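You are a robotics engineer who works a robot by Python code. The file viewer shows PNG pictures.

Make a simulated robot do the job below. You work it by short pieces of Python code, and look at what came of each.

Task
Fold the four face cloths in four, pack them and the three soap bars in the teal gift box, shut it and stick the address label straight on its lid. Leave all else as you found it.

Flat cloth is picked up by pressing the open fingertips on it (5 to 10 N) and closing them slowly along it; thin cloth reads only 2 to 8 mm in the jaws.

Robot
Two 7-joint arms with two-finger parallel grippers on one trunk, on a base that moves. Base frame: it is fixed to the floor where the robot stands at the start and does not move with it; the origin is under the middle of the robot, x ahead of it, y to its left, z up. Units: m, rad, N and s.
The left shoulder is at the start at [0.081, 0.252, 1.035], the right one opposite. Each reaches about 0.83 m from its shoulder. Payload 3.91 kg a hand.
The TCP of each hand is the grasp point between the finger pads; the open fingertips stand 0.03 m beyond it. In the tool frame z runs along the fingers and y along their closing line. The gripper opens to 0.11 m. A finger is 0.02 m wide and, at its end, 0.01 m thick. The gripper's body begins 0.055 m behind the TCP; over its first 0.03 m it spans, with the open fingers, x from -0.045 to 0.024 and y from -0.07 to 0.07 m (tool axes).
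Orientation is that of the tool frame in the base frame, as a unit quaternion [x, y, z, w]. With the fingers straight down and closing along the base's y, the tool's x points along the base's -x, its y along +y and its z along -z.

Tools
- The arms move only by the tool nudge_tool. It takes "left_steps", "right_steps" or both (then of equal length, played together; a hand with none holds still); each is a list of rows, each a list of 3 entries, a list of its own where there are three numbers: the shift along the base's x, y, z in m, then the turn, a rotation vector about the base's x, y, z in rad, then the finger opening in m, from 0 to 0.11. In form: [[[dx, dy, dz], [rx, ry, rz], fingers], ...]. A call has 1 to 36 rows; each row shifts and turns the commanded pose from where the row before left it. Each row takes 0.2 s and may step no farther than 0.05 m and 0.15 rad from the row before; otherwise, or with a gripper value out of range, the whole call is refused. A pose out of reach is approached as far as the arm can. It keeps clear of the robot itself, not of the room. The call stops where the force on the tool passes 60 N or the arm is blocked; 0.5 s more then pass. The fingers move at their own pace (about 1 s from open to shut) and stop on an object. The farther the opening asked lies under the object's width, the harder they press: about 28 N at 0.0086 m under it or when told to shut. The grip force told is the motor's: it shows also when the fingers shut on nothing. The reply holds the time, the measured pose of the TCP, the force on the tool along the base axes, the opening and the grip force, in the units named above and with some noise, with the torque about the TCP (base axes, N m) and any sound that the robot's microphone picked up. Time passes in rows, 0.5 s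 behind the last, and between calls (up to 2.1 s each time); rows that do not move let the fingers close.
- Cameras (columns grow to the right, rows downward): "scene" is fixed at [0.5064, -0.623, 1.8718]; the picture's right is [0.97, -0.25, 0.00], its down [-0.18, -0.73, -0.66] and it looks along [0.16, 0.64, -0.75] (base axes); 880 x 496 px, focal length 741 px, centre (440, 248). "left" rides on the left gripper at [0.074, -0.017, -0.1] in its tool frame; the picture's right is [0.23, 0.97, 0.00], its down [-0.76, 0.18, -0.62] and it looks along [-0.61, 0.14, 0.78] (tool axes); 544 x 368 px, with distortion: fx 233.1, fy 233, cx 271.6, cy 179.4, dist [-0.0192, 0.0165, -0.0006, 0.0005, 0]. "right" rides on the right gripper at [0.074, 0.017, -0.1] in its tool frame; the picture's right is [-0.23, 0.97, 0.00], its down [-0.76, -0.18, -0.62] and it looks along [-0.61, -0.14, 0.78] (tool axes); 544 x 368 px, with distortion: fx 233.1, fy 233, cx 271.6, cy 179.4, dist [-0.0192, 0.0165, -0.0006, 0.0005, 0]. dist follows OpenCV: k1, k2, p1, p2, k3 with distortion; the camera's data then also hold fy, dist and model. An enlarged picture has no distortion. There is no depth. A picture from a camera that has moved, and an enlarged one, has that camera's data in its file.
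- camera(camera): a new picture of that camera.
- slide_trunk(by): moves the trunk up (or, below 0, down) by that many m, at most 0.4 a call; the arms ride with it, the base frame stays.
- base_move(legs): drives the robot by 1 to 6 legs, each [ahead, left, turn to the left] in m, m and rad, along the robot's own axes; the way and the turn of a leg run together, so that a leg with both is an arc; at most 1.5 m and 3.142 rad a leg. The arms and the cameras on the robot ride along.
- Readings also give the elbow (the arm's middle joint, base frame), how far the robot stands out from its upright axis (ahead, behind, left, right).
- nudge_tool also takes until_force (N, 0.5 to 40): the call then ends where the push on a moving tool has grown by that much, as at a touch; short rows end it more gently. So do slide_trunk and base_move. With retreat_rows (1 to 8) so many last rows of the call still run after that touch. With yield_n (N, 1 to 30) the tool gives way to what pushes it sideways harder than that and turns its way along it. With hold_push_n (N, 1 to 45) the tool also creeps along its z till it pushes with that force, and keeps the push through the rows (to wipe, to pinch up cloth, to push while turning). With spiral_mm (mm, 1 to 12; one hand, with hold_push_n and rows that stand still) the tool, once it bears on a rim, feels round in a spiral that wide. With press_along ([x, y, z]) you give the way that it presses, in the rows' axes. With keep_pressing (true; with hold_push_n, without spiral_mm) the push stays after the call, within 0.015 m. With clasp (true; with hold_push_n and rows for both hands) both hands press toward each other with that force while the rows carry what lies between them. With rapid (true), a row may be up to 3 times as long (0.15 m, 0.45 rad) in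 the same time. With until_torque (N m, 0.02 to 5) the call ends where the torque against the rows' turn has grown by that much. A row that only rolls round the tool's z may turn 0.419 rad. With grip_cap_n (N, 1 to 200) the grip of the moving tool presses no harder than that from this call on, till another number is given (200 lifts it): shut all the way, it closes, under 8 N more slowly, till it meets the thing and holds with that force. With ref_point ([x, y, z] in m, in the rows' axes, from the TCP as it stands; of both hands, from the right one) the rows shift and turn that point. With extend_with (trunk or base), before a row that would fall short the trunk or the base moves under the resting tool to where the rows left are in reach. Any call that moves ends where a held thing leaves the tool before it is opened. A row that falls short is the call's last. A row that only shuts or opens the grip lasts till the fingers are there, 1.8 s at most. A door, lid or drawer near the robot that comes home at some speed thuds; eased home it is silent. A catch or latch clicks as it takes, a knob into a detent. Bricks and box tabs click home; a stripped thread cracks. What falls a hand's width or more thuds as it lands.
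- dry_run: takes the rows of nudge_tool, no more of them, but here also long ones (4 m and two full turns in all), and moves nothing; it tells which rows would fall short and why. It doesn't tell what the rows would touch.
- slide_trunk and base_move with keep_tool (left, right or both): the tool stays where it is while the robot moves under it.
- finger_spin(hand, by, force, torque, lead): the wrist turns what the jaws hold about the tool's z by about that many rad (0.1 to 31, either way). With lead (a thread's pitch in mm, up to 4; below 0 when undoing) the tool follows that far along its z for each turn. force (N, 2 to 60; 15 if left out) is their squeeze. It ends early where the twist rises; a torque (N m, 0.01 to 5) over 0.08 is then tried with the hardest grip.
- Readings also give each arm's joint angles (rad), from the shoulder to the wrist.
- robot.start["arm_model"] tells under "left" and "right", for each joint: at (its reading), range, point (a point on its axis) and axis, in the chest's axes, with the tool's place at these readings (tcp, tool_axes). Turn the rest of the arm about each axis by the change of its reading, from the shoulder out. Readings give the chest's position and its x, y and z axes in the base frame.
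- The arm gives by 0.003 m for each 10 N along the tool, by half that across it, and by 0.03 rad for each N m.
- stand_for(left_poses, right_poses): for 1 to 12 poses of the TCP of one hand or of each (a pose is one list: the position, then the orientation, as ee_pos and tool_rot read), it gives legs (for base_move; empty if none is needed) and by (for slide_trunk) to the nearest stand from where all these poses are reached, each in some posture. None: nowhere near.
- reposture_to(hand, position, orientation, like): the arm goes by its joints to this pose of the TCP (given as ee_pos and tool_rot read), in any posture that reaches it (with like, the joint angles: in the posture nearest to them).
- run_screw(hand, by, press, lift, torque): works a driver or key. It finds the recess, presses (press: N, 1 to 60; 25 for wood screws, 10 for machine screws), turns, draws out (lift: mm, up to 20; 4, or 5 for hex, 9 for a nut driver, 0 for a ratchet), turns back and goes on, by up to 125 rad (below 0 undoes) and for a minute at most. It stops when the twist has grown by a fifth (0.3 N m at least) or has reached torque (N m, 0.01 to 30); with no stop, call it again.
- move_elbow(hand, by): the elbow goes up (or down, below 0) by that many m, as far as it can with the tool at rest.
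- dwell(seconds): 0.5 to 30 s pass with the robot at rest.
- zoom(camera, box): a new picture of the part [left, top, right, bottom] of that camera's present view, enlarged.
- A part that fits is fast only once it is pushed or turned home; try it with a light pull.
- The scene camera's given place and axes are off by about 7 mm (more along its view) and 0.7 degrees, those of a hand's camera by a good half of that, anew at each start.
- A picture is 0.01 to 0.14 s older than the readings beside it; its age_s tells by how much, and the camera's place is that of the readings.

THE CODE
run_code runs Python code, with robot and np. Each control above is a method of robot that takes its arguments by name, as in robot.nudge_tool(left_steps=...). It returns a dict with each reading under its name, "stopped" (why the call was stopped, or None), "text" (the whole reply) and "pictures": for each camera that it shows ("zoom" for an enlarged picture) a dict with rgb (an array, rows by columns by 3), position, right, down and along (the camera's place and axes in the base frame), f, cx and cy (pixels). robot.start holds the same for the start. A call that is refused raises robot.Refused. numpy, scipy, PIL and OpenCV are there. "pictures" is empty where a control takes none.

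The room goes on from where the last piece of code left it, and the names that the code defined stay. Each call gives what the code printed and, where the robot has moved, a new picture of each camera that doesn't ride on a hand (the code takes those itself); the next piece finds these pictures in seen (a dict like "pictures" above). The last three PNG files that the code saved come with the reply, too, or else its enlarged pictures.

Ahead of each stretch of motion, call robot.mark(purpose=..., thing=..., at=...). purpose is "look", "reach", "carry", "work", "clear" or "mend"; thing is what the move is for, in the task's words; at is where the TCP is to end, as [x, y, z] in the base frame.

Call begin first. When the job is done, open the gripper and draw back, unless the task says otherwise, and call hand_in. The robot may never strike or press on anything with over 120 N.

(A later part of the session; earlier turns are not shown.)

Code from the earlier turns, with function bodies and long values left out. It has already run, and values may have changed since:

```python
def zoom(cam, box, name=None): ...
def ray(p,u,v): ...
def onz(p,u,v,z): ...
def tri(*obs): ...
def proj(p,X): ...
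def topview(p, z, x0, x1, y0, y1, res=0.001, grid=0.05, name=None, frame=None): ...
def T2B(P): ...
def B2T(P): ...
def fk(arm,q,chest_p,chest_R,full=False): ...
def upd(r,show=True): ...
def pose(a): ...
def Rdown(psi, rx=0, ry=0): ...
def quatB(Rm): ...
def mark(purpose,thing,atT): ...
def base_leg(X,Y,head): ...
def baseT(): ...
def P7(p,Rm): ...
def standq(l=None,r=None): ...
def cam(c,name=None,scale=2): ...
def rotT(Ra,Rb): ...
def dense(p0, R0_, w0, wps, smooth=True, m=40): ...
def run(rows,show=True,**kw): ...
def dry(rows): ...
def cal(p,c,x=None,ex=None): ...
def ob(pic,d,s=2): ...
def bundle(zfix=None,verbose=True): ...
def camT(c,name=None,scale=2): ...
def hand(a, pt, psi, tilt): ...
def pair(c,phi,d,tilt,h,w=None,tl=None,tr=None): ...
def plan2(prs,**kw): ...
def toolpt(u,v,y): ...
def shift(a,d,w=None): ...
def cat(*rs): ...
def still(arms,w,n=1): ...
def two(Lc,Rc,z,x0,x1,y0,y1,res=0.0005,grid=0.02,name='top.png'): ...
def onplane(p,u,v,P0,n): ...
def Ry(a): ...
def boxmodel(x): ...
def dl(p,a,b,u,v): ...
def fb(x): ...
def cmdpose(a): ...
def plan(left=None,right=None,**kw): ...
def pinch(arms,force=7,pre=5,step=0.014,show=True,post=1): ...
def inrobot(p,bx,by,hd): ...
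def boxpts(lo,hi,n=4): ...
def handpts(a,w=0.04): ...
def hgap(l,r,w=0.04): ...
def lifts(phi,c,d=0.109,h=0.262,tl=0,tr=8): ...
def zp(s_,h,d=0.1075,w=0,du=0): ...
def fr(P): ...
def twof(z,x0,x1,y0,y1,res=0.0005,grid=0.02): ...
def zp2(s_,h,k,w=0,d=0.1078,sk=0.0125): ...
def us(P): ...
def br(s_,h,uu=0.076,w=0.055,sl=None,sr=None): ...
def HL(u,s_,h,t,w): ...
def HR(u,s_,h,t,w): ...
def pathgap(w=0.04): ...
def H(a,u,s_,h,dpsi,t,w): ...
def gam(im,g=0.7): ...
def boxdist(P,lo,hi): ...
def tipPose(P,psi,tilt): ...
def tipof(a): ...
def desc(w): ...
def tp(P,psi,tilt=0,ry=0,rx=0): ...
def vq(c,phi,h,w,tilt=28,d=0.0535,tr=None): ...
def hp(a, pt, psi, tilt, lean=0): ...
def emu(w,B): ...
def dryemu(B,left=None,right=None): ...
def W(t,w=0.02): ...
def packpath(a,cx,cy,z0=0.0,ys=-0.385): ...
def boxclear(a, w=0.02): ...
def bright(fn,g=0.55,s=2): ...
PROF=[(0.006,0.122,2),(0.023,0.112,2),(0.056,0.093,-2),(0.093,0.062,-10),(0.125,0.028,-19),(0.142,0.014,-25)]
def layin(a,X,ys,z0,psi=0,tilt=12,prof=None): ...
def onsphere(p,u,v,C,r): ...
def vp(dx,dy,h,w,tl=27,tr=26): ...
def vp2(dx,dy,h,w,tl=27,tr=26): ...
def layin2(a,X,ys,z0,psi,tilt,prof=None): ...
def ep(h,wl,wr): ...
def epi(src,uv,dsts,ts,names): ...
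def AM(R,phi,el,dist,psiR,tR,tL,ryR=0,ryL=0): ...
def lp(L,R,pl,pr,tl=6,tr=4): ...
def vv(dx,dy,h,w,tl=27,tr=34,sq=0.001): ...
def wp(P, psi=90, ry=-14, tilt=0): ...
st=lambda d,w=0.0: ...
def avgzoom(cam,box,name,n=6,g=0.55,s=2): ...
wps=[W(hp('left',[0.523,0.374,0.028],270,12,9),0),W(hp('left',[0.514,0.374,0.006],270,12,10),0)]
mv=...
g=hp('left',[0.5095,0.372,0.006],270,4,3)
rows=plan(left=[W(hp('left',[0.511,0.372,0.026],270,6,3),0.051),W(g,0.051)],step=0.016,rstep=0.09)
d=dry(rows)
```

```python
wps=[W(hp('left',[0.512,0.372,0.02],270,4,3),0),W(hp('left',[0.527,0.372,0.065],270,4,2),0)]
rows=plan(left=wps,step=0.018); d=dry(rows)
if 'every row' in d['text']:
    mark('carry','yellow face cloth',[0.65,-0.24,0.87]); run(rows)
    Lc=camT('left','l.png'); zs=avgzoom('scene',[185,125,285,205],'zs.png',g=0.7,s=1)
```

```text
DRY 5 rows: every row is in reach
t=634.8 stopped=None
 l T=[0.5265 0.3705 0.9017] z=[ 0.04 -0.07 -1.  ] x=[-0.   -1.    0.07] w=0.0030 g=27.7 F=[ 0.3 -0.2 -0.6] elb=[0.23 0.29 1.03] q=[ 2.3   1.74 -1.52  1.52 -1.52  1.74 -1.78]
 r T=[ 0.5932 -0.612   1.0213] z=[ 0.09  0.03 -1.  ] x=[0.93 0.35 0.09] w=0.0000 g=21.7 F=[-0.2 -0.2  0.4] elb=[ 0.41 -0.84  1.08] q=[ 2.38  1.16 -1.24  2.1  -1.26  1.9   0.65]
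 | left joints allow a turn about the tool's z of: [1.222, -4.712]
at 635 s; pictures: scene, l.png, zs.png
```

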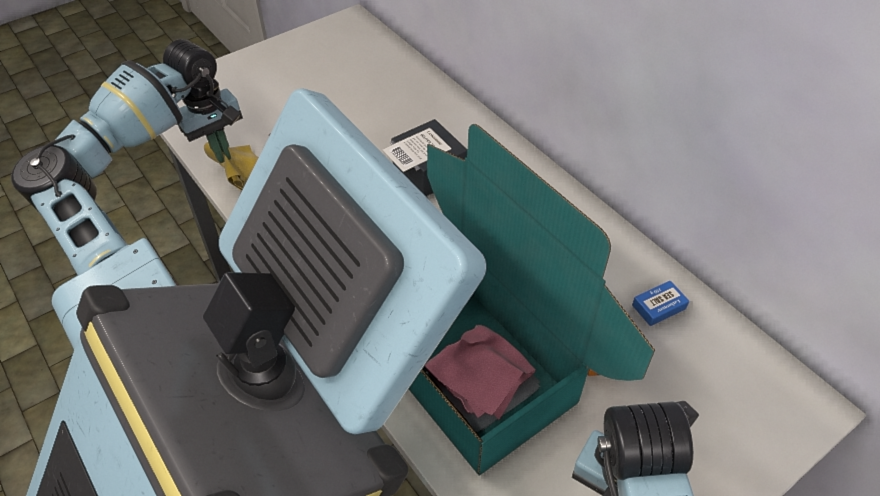

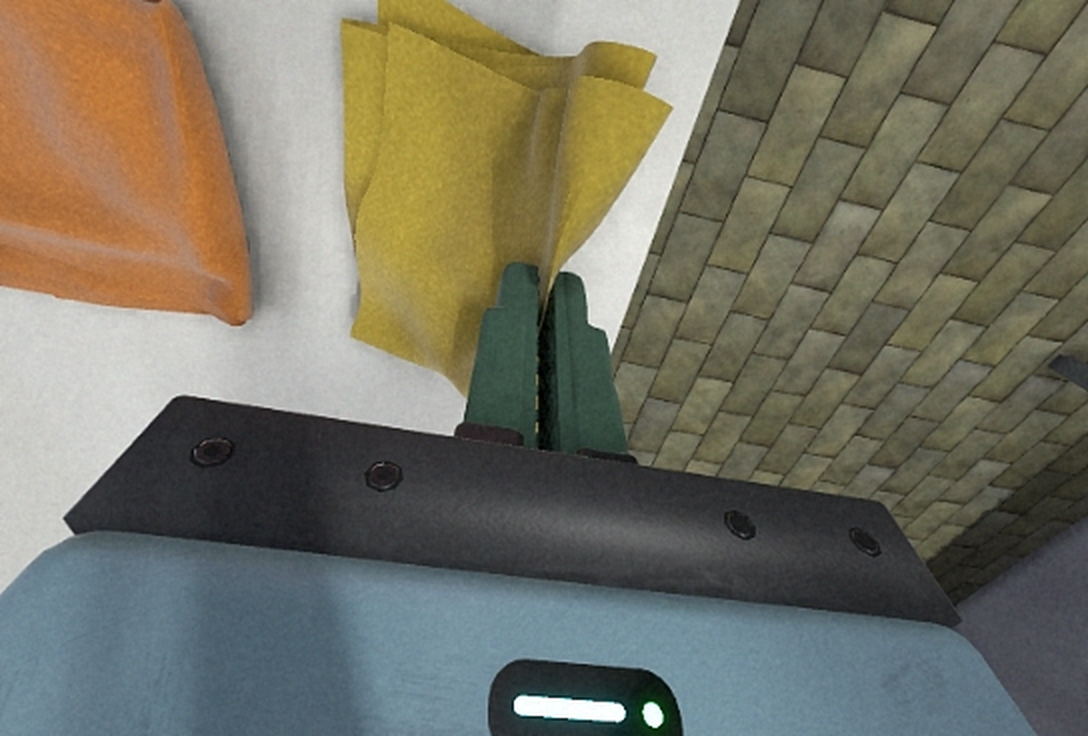

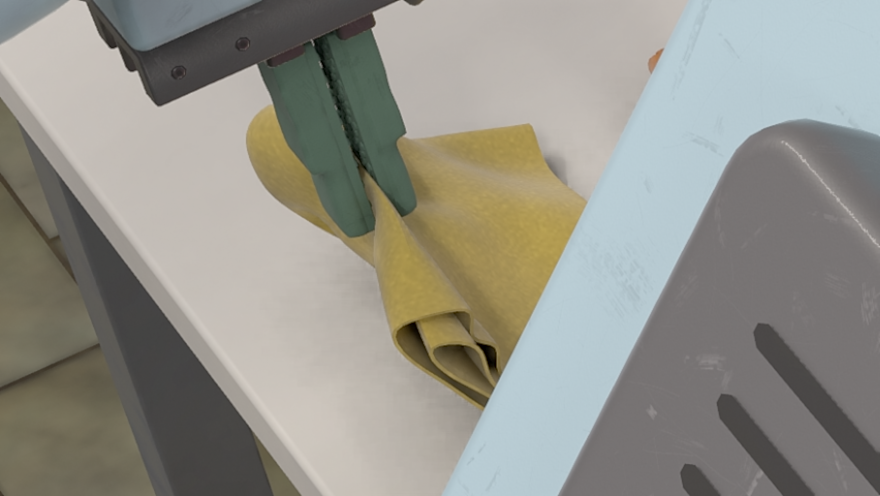

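```python
print(tipof('left'))
for nm,uv in (('top',(388,25)),('second',(342,19)),('far',(351,337))): print(nm,onz(Lc,uv[0]/2,uv[1]/2,0.807))
zl=avgzoom('left',[150,0,370,210],'zl.png',g=0.8)
zs=avgzoom('scene',[200,135,260,195],'zs.png',g=0.7,s=2)
```

```text
[0.5275 0.3684 0.8718]
top [0.595  0.3097 0.807 ]
second [0.6108 0.3117 0.807 ]
far [0.607  0.4438 0.807 ]
at 635 s; pictures: zl.png, zs.png
```

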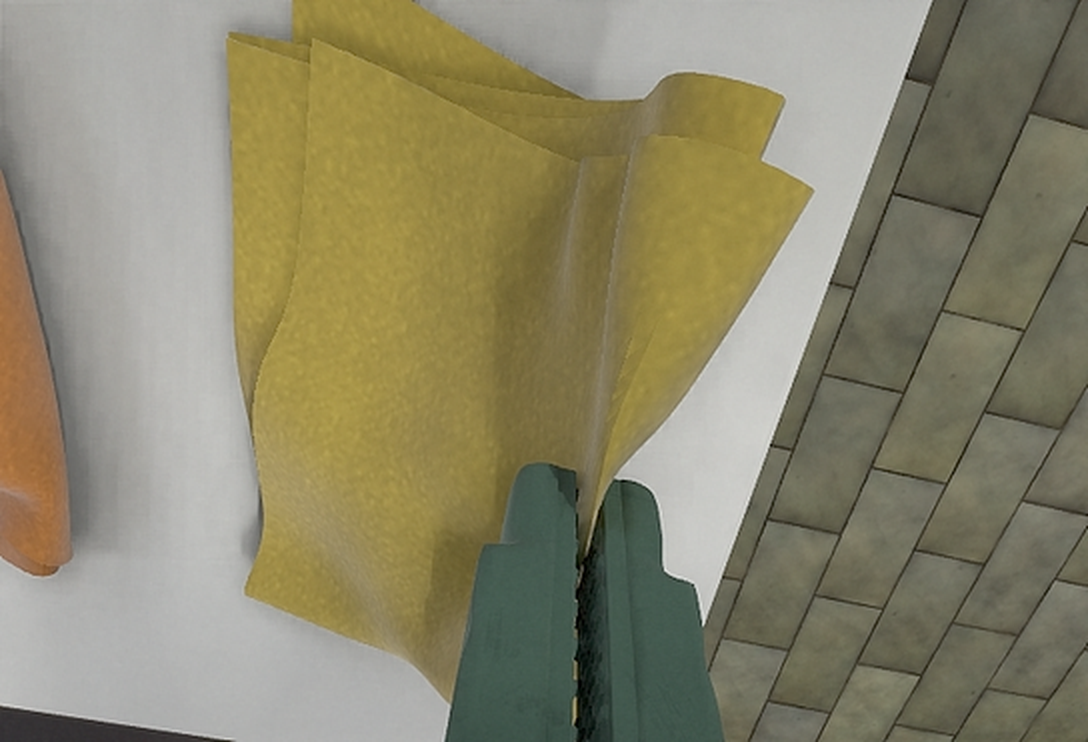

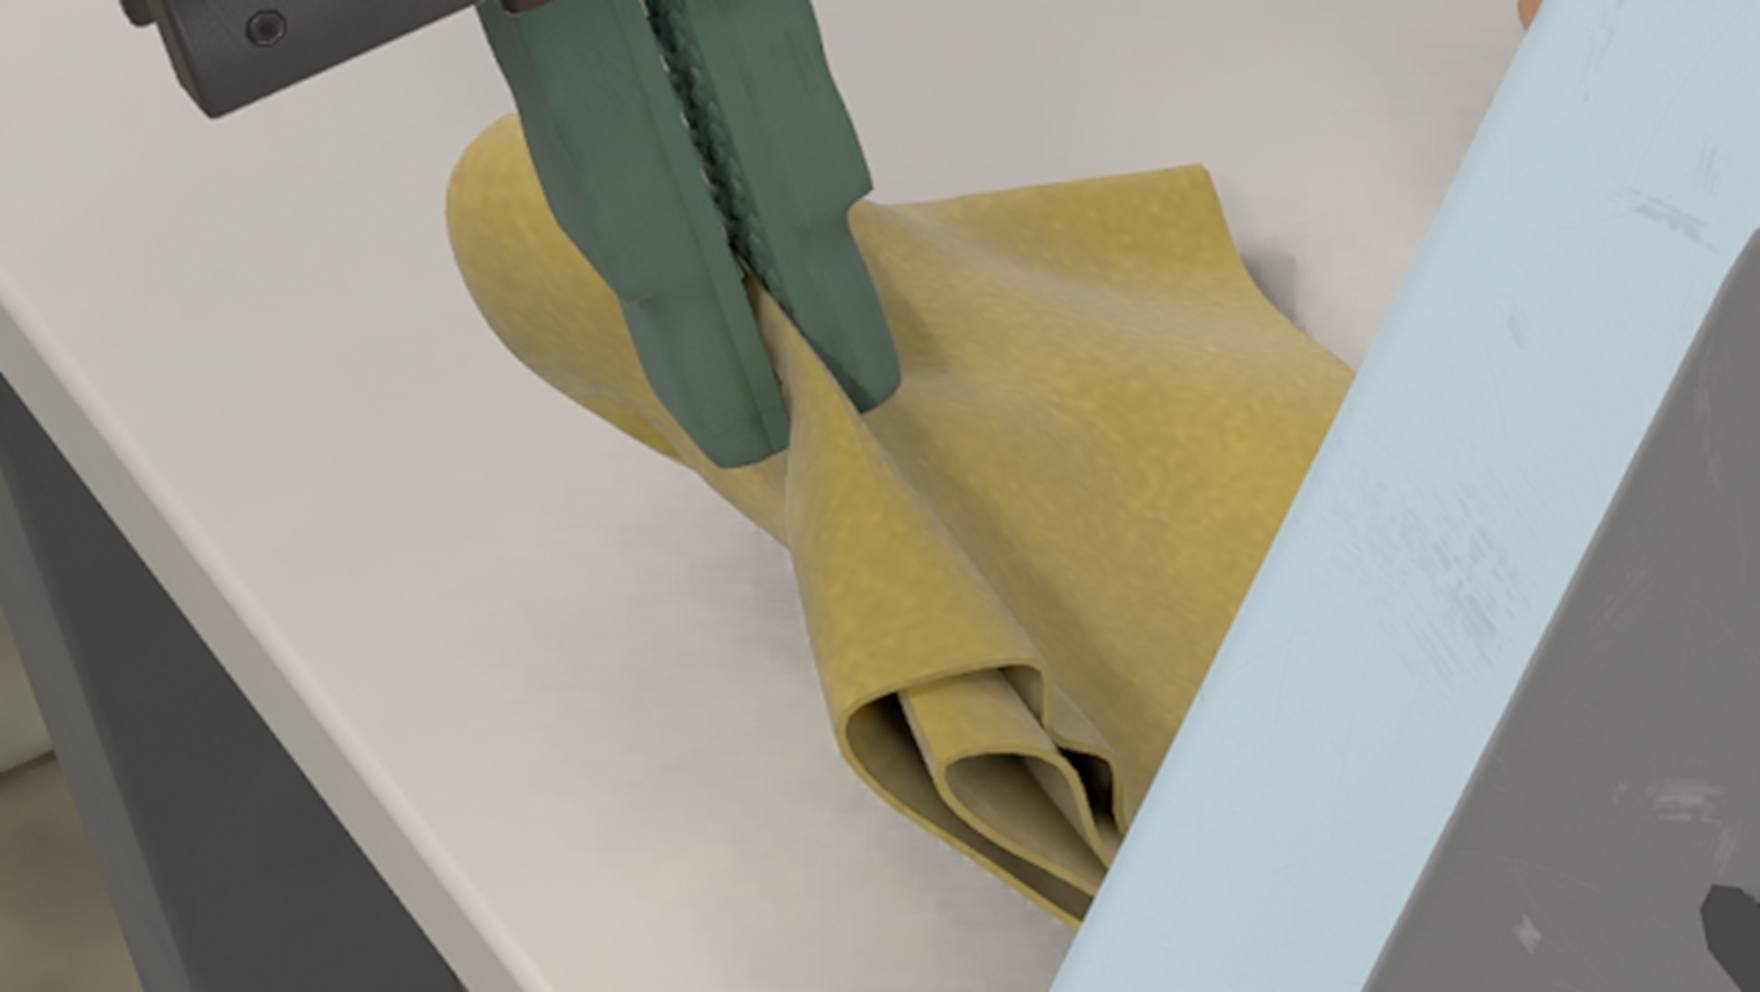

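```python
wps=[W(hp('left',[0.55,0.37,0.105],270,4,1),0),W(hp('left',[0.565,0.365,0.14],268,4,0),0)]
rows=plan(left=wps,step=0.022); d=dry(rows)
if 'every row' in d['text']:
    run(rows)
    Lc=camT('left','l.png'); zs=avgzoom('scene',[185,95,295,205],'zs.png',g=0.7,s=2)
```

```text
DRY 5 rows: every row is in reach
t=636.2 stopped=None
 l T=[0.5652 0.3627 0.9766] z=[-0.01 -0.08 -1.  ] x=[-0.03 -1.    0.08] w=0.0030 g=27.6 F=[ 0.1 -0.2 -0.2] elb=[0.3  0.29 1.05] q=[ 2.35  1.54 -1.35  1.34 -1.58  1.99 -1.79]
 r T=[ 0.5932 -0.612   1.0212] z=[ 0.09  0.03 -1.  ] x=[0.93 0.35 0.09] w=0.0000 g=22.5 F=[-0.3 -0.2  0.5] elb=[ 0.41 -0.84  1.08] q=[ 2.38  1.16 -1.24  2.1  -1.26  1.9   0.65]
 | left joints allow a turn about the tool's z of: [1.222, -4.712]
at 637 s; pictures: scene, l.png, zs.png
```

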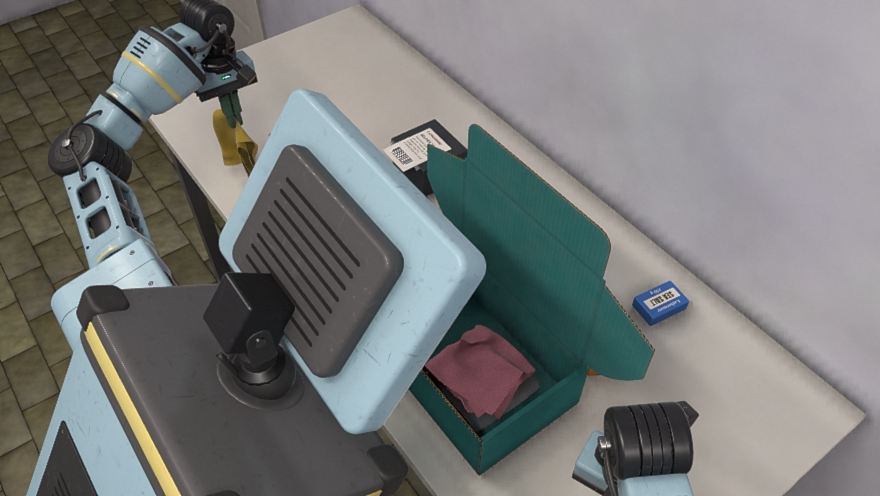

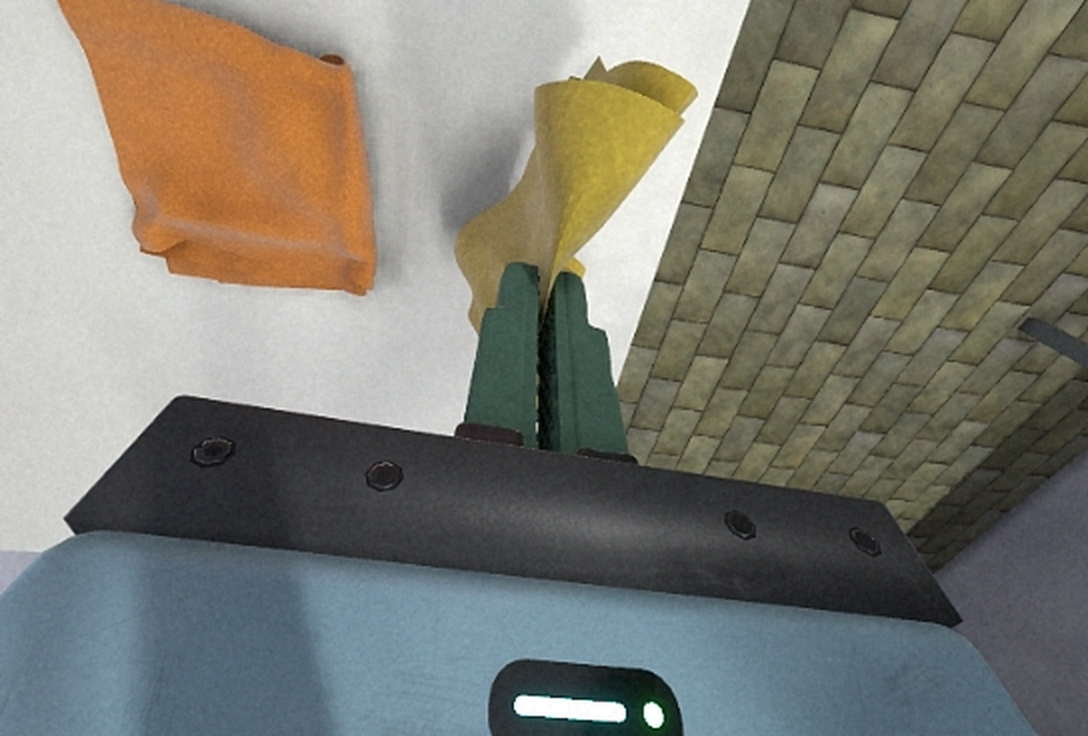

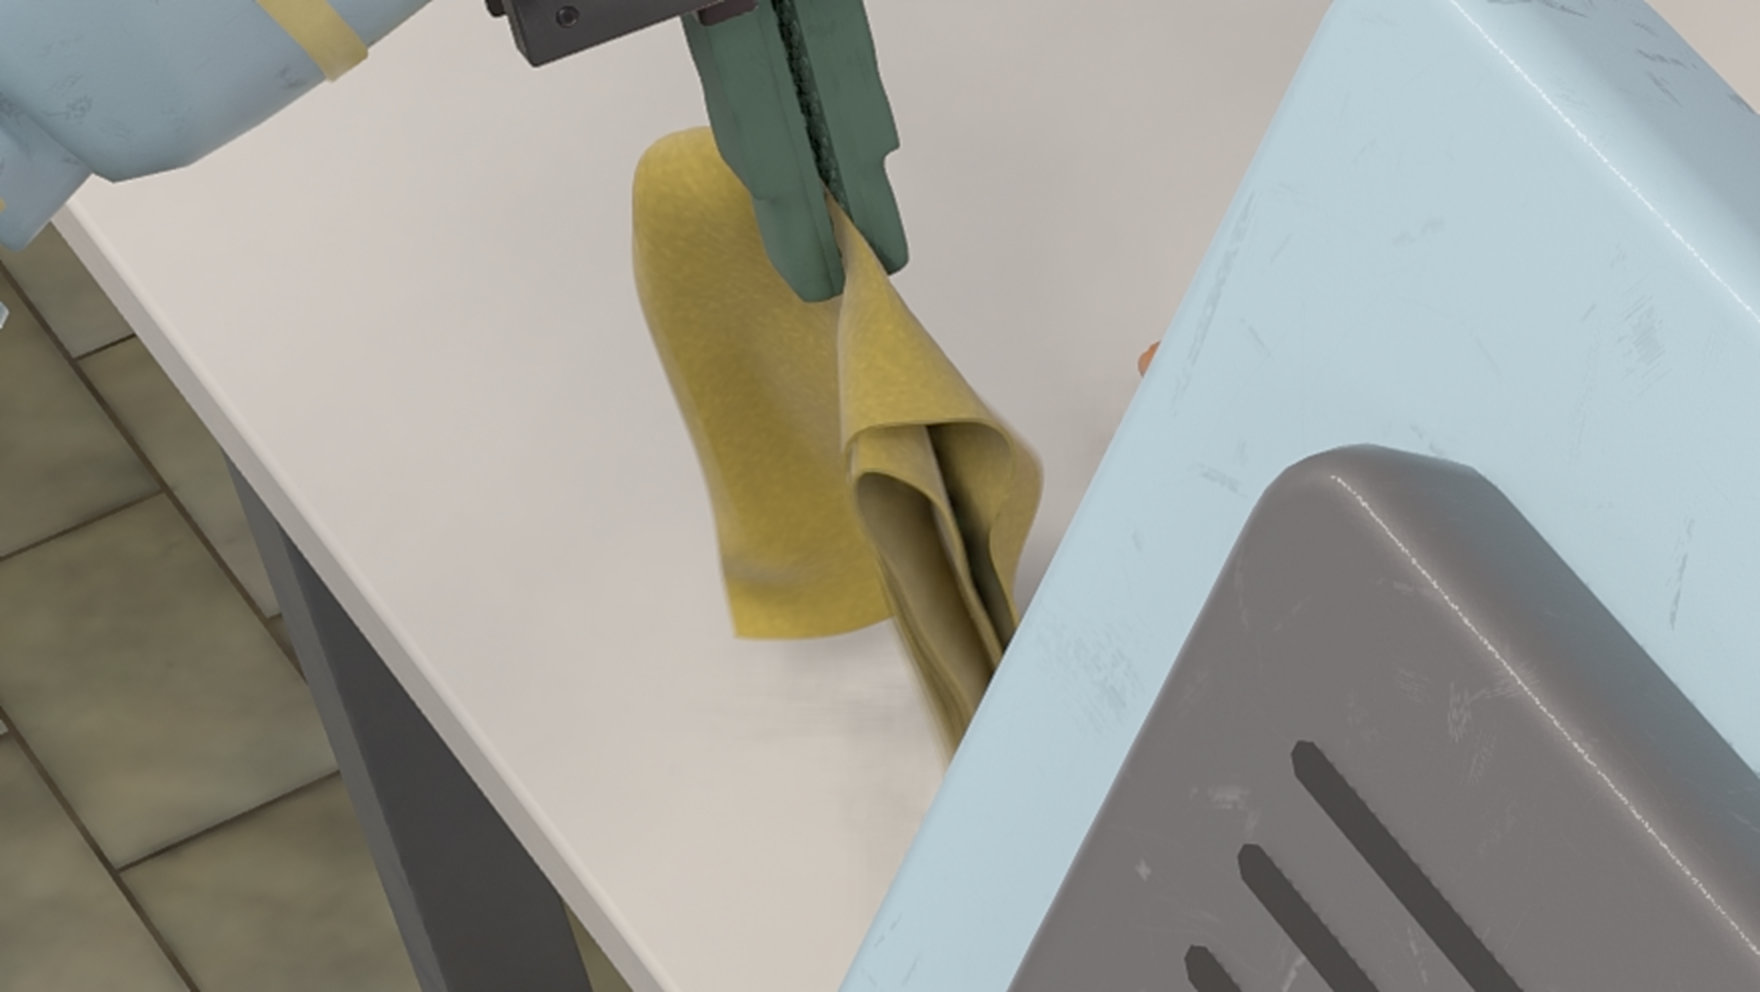

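```python
wps=[W(hp('left',[0.585,0.28,0.205],256,4,0),0),W(hp('left',[0.62,0.05,0.268],218,4,0),0),W(hp('left',[0.645,-0.19,0.268],188,4,0),0),W(hp('left',[0.651,-0.31,0.235],180,4,0),0)]
rows=plan(left=wps,step=0.034,rstep=0.12); d=dry(rows); print(boxclear('left',0.005))
if 'every row' in d['text']:
    mark('carry','yellow face cloth',[0.65,-0.23,0.87]); run(rows)
    Lc=camT('left','l.png'); bright('l.png',0.7,1); zs=avgzoom('scene',[420,250,590,430],'zs.png',g=0.6,s=2)
```

```text
DRY 22 rows: left hand would fall short: row 2, 3, 4, 5, 6 (row 2: joint 1, 6 at its end (1 is at the shoulder); short by 0.022 m and 0.035 rad; another posture of the arm reaches the last pose; with extend_with the robot looks for a place from which the rows are in reach)
{'front': np.float64(0.157), 'left': np.float64(0.165), 'right': np.float64(0.157), 'lid': np.float64(0.048), 'wl': np.float64(0.102), 'wr': np.float64(0.097)}
at 638 s; pictures: scene
```

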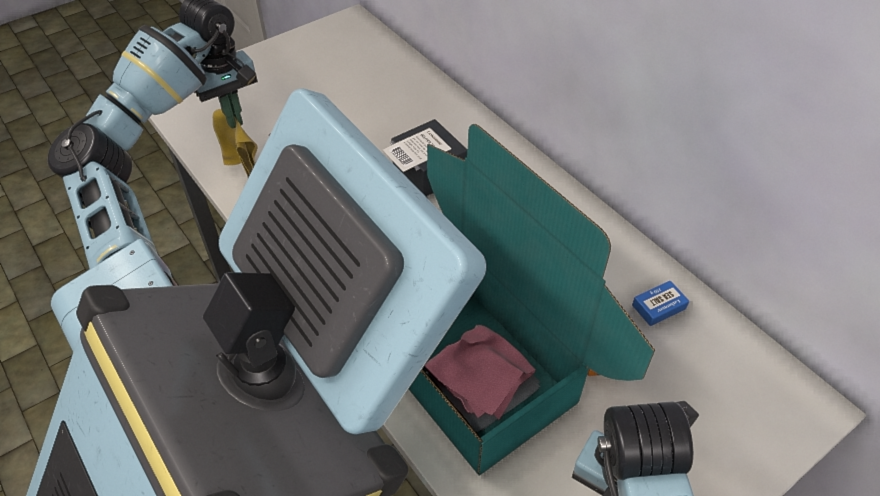

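```python
for wp1,wp2 in ((([0.565,0.25,0.16],256),([0.60,0.04,0.255],220)),(([0.565,0.22,0.15],254),([0.60,0.02,0.255],218))):
    wps=[W(hp('left',wp1[0],wp1[1],4,0),0),W(hp('left',wp2[0],wp2[1],4,0),0),W(hp('left',[0.645,-0.19,0.268],188,4,0),0),W(hp('left',[0.651,-0.31,0.235],180,4,0),0)]
    rows=plan(left=wps,step=0.034,rstep=0.12); d=dry(rows); print(boxclear('left',0.005))
    if 'every row' in d['text']: break
if 'every row' in d['text']:
    mark('carry','yellow face cloth',[0.65,-0.23,0.87]); run(rows)
    Lc=camT('left','l.png'); bright('l.png',0.7,1); zs=avgzoom('scene',[420,250,590,430],'zs.png',g=0.6,s=2)
```

```text
DRY 22 rows: every row is in reach
{'front': np.float64(0.157), 'left': np.float64(0.163), 'right': np.float64(0.157), 'lid': np.float64(0.048), 'wl': np.float64(0.108), 'wr': np.float64(0.097)}
t=642.7 stopped=None
 l T=[ 0.6489 -0.3096  1.0713] z=[-0.07 -0.01 -1.  ] x=[-1.   -0.    0.07] w=0.0030 g=27.5 F=[0.3 0.2 0.1] elb=[ 0.55 -0.03  1.2 ] q=[ 2.66  0.14 -1.56  1.38 -1.03  1.75 -1.84]
 r T=[ 0.5932 -0.6118  1.0213] z=[ 0.09  0.03 -1.  ] x=[0.93 0.35 0.09] w=0.0000 g=21.0 F=[-0.1 -0.2  0.7] elb=[ 0.41 -0.84  1.08] q=[ 2.38  1.16 -1.24  2.1  -1.26  1.9   0.65]
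 | left joints allow a turn about the tool's z of: [1.222, -5.061]
at 644 s; pictures: scene, l.png, zs.png
```

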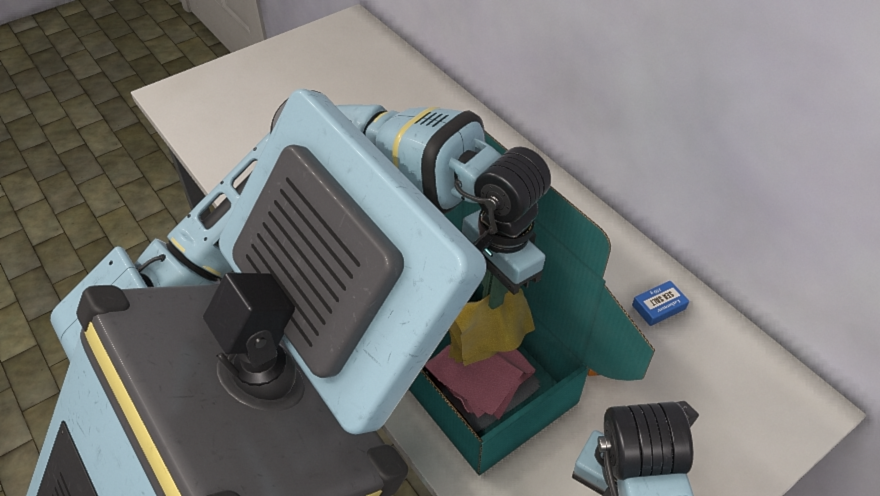

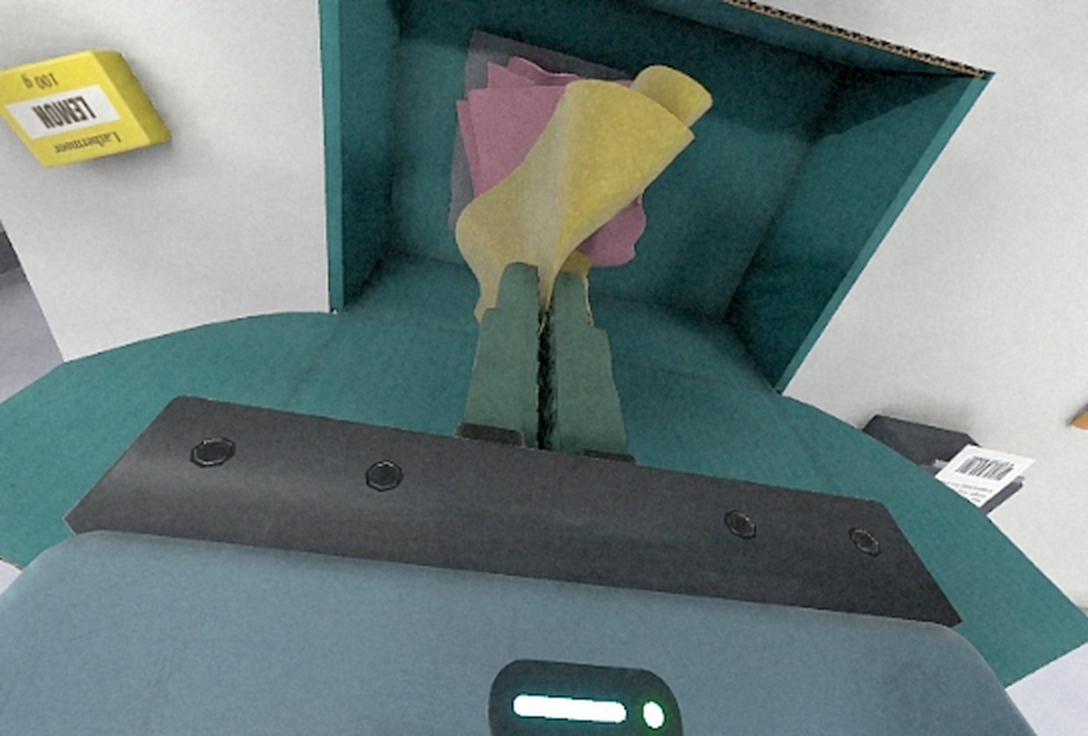

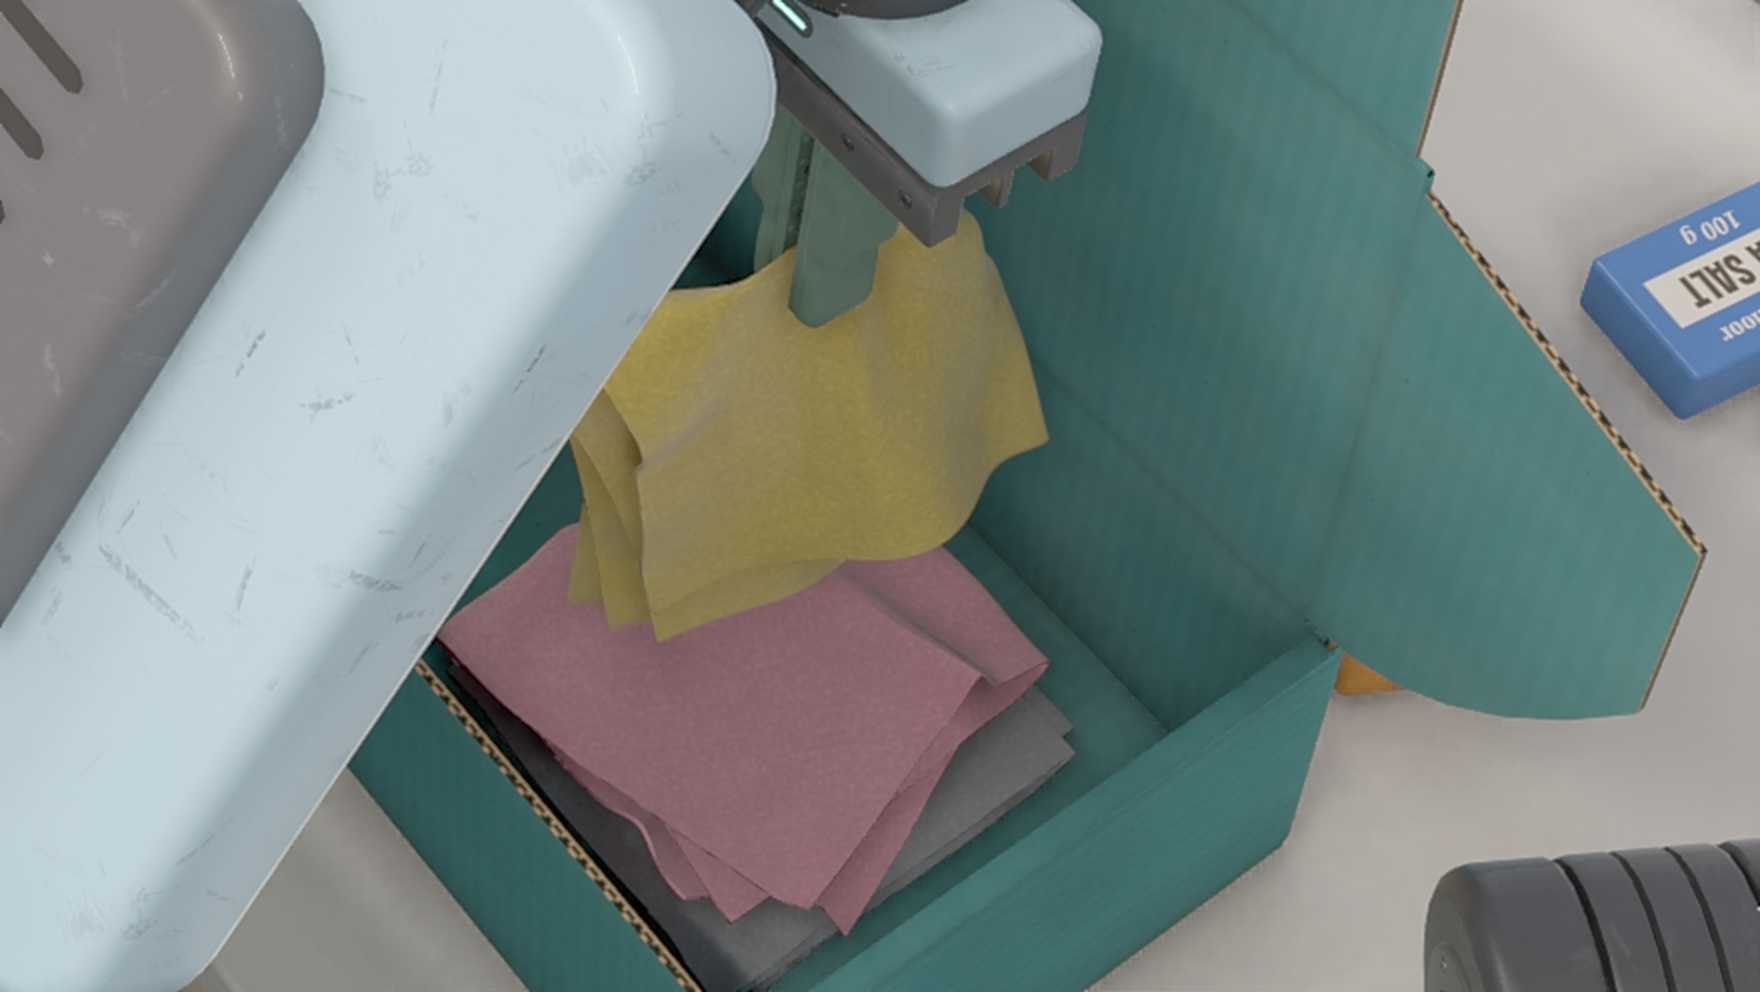

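```python
X=0.652
wps=[W(hp('left',[X,-0.362,0.19],180,4,0),0),W(hp('left',[X,-0.375,0.158],180,4,0),0)]
lay=layin2('left',X,-0.392,0.021,180,4,PROF[1:])
rows=plan(left=wps+lay,step=0.022); d=dry(rows); print(boxclear('left',0.005))
if 'every row' in d['text']:
    mark('carry','yellow face cloth',lay[-1][0]); run(rows)
    zl=avgzoom('left',[100,0,340,200],'zl.png',g=0.5)
    zs=avgzoom('scene',[415,300,565,430],'zs.png',g=0.55)
```

```text
DRY 15 rows: every row is in reach
{'front': np.float64(0.05), 'left': np.float64(0.027), 'right': np.float64(0.04), 'lid': np.float64(0.038), 'wl': np.float64(0.036), 'wr': np.float64(0.047)}
t=647.8 stopped=None
 l T=[ 0.6499 -0.2373  0.8691] z=[-0.06 -0.41 -0.91] x=[-1.    0.03  0.05] w=0.0030 g=27.5 F=[ 0.4 -0.6 -0.1] elb=[0.54 0.13 1.06] q=[ 2.25  0.63 -1.66  1.91 -1.32  1.12 -1.94]
 r T=[ 0.5931 -0.6122  1.0212] z=[ 0.09  0.03 -1.  ] x=[0.93 0.35 0.09] w=0.0000 g=21.8 F=[-0.2 -0.2  0.5] elb=[ 0.41 -0.84  1.08] q=[ 2.38  1.16 -1.24  2.1  -1.26  1.9   0.65]
 | left joints allow a turn about the tool's z of: [1.047, -5.585]
at 648 s; pictures: scene, zl.png, zs.png
```

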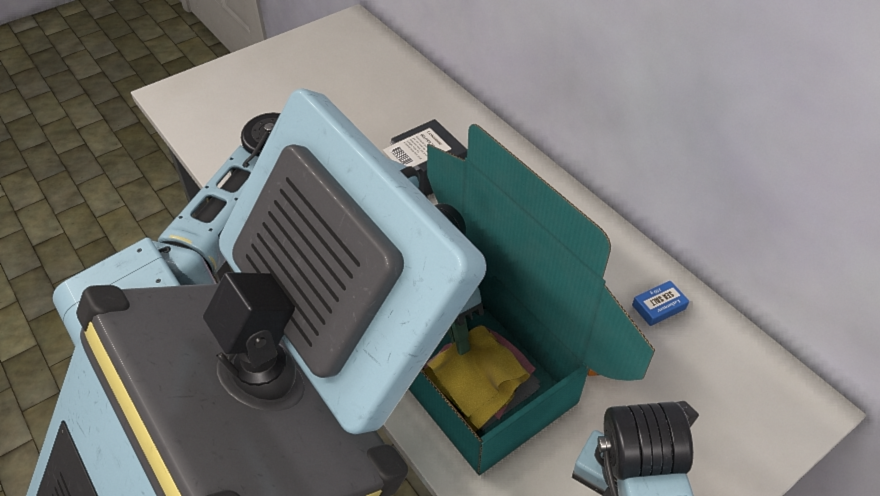

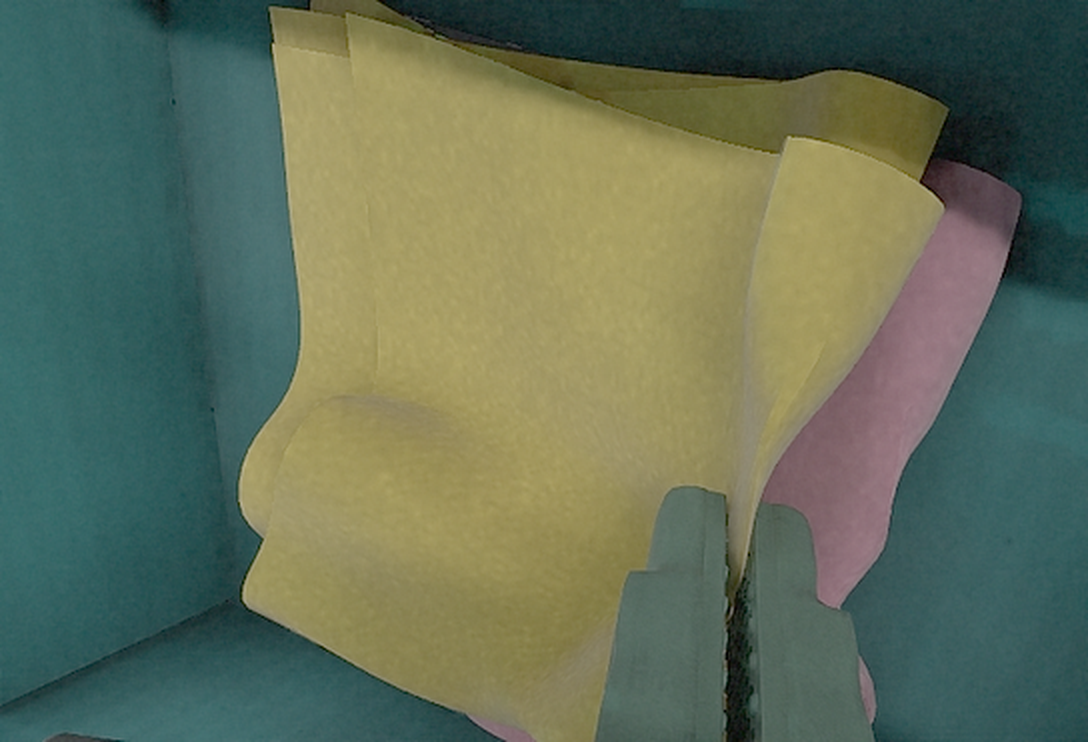

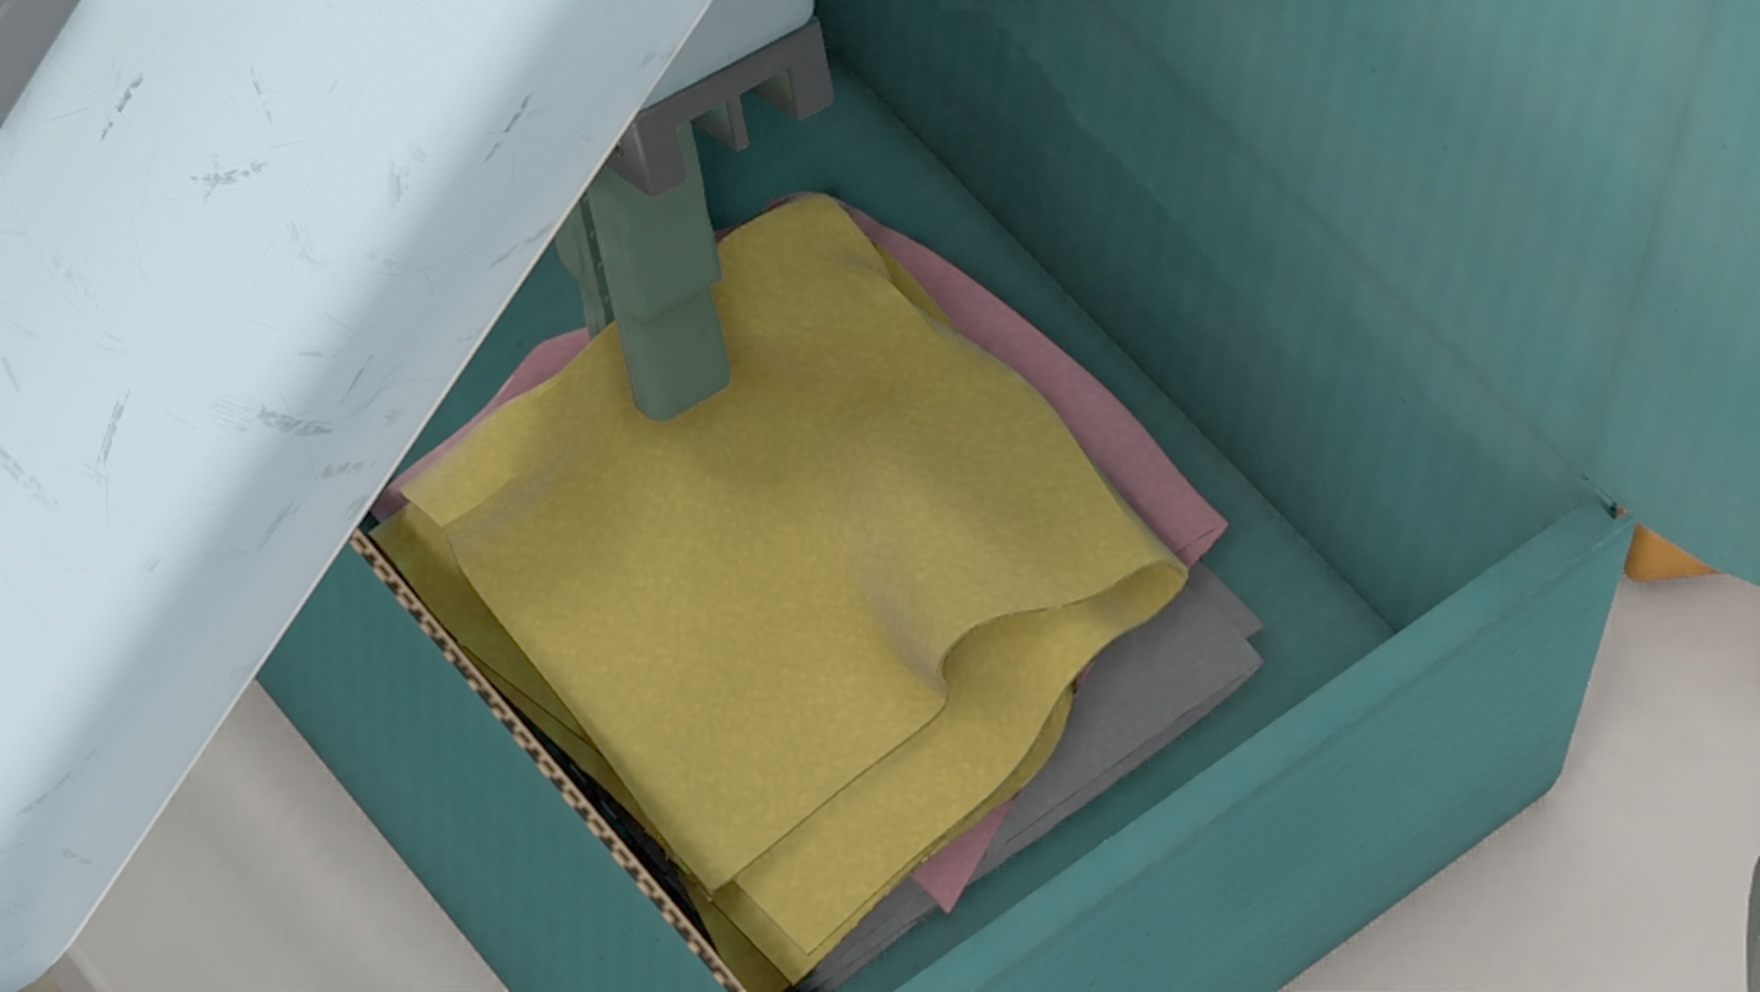

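```python
w0=[W(hp('left',[X,-0.243,0.048],180,4,24),0.024),W(hp('left',[X,-0.232,0.09],180,4,16),0.026),W(hp('left',[0.64,-0.18,0.16],190,4,4),0.03)]
for ln in (4,7,10):
    wps=w0+[W(hp('left',[0.62,0.05,0.16],232,6,4),0.04),W(hp('left',[0.64,0.29,0.10],264,9,ln),0.05),W(hp('left',[0.662,0.385,0.065],270,10,ln),0.052)]
    mv=plan(left=wps,step=0.04,rstep=0.14); print(boxclear('left',0.03))
    for r in mv['left_steps']: r[2]=max(r[2],0.02)
    rows=cat(still(['left'],0.02,1),mv); d=dry(rows)
    if 'every row' in d['text']: break
if 'every row' in d['text']:
    mark('reach','orange face cloth',wps[-1][0]); run(rows)
    Lc=camT('left','l.png'); topview(Lc,0.808,0.61,0.84,0.27,0.51,res=0.0003,grid=0.02,name='top.png'); zs=avgzoom('scene',[415,300,565,430],'zs.png',g=0.55)
```

```text
{'front': np.float64(0.049), 'left': np.float64(0.027), 'right': np.float64(0.135), 'lid': np.float64(0.038), 'wl': np.float64(0.037), 'wr': np.float64(0.15)}
DRY 21 rows: every row is in reach
t=652.7 stopped=None
 l T=[0.6595 0.3804 0.9024] z=[ 0.07 -0.18 -0.98] x=[-0.02 -0.98  0.18] w=0.0502 g=0.1 F=[ 0.4 -0.7 -0.2] elb=[0.38 0.27 1.06] q=[ 2.4   1.29 -1.74  0.89 -1.36  1.67 -1.97]
 r T=[ 0.5932 -0.6121  1.0213] z=[ 0.09  0.03 -1.  ] x=[0.93 0.35 0.09] w=0.0000 g=21.8 F=[-0.3 -0.2  0.6] elb=[ 0.41 -0.84  1.08] q=[ 2.38  1.16 -1.24  2.1  -1.26  1.9   0.65]
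 | left joints allow a turn about the tool's z of: [1.047, -4.887]
at 653 s; pictures: scene, l.png, top.png, zs.png
```

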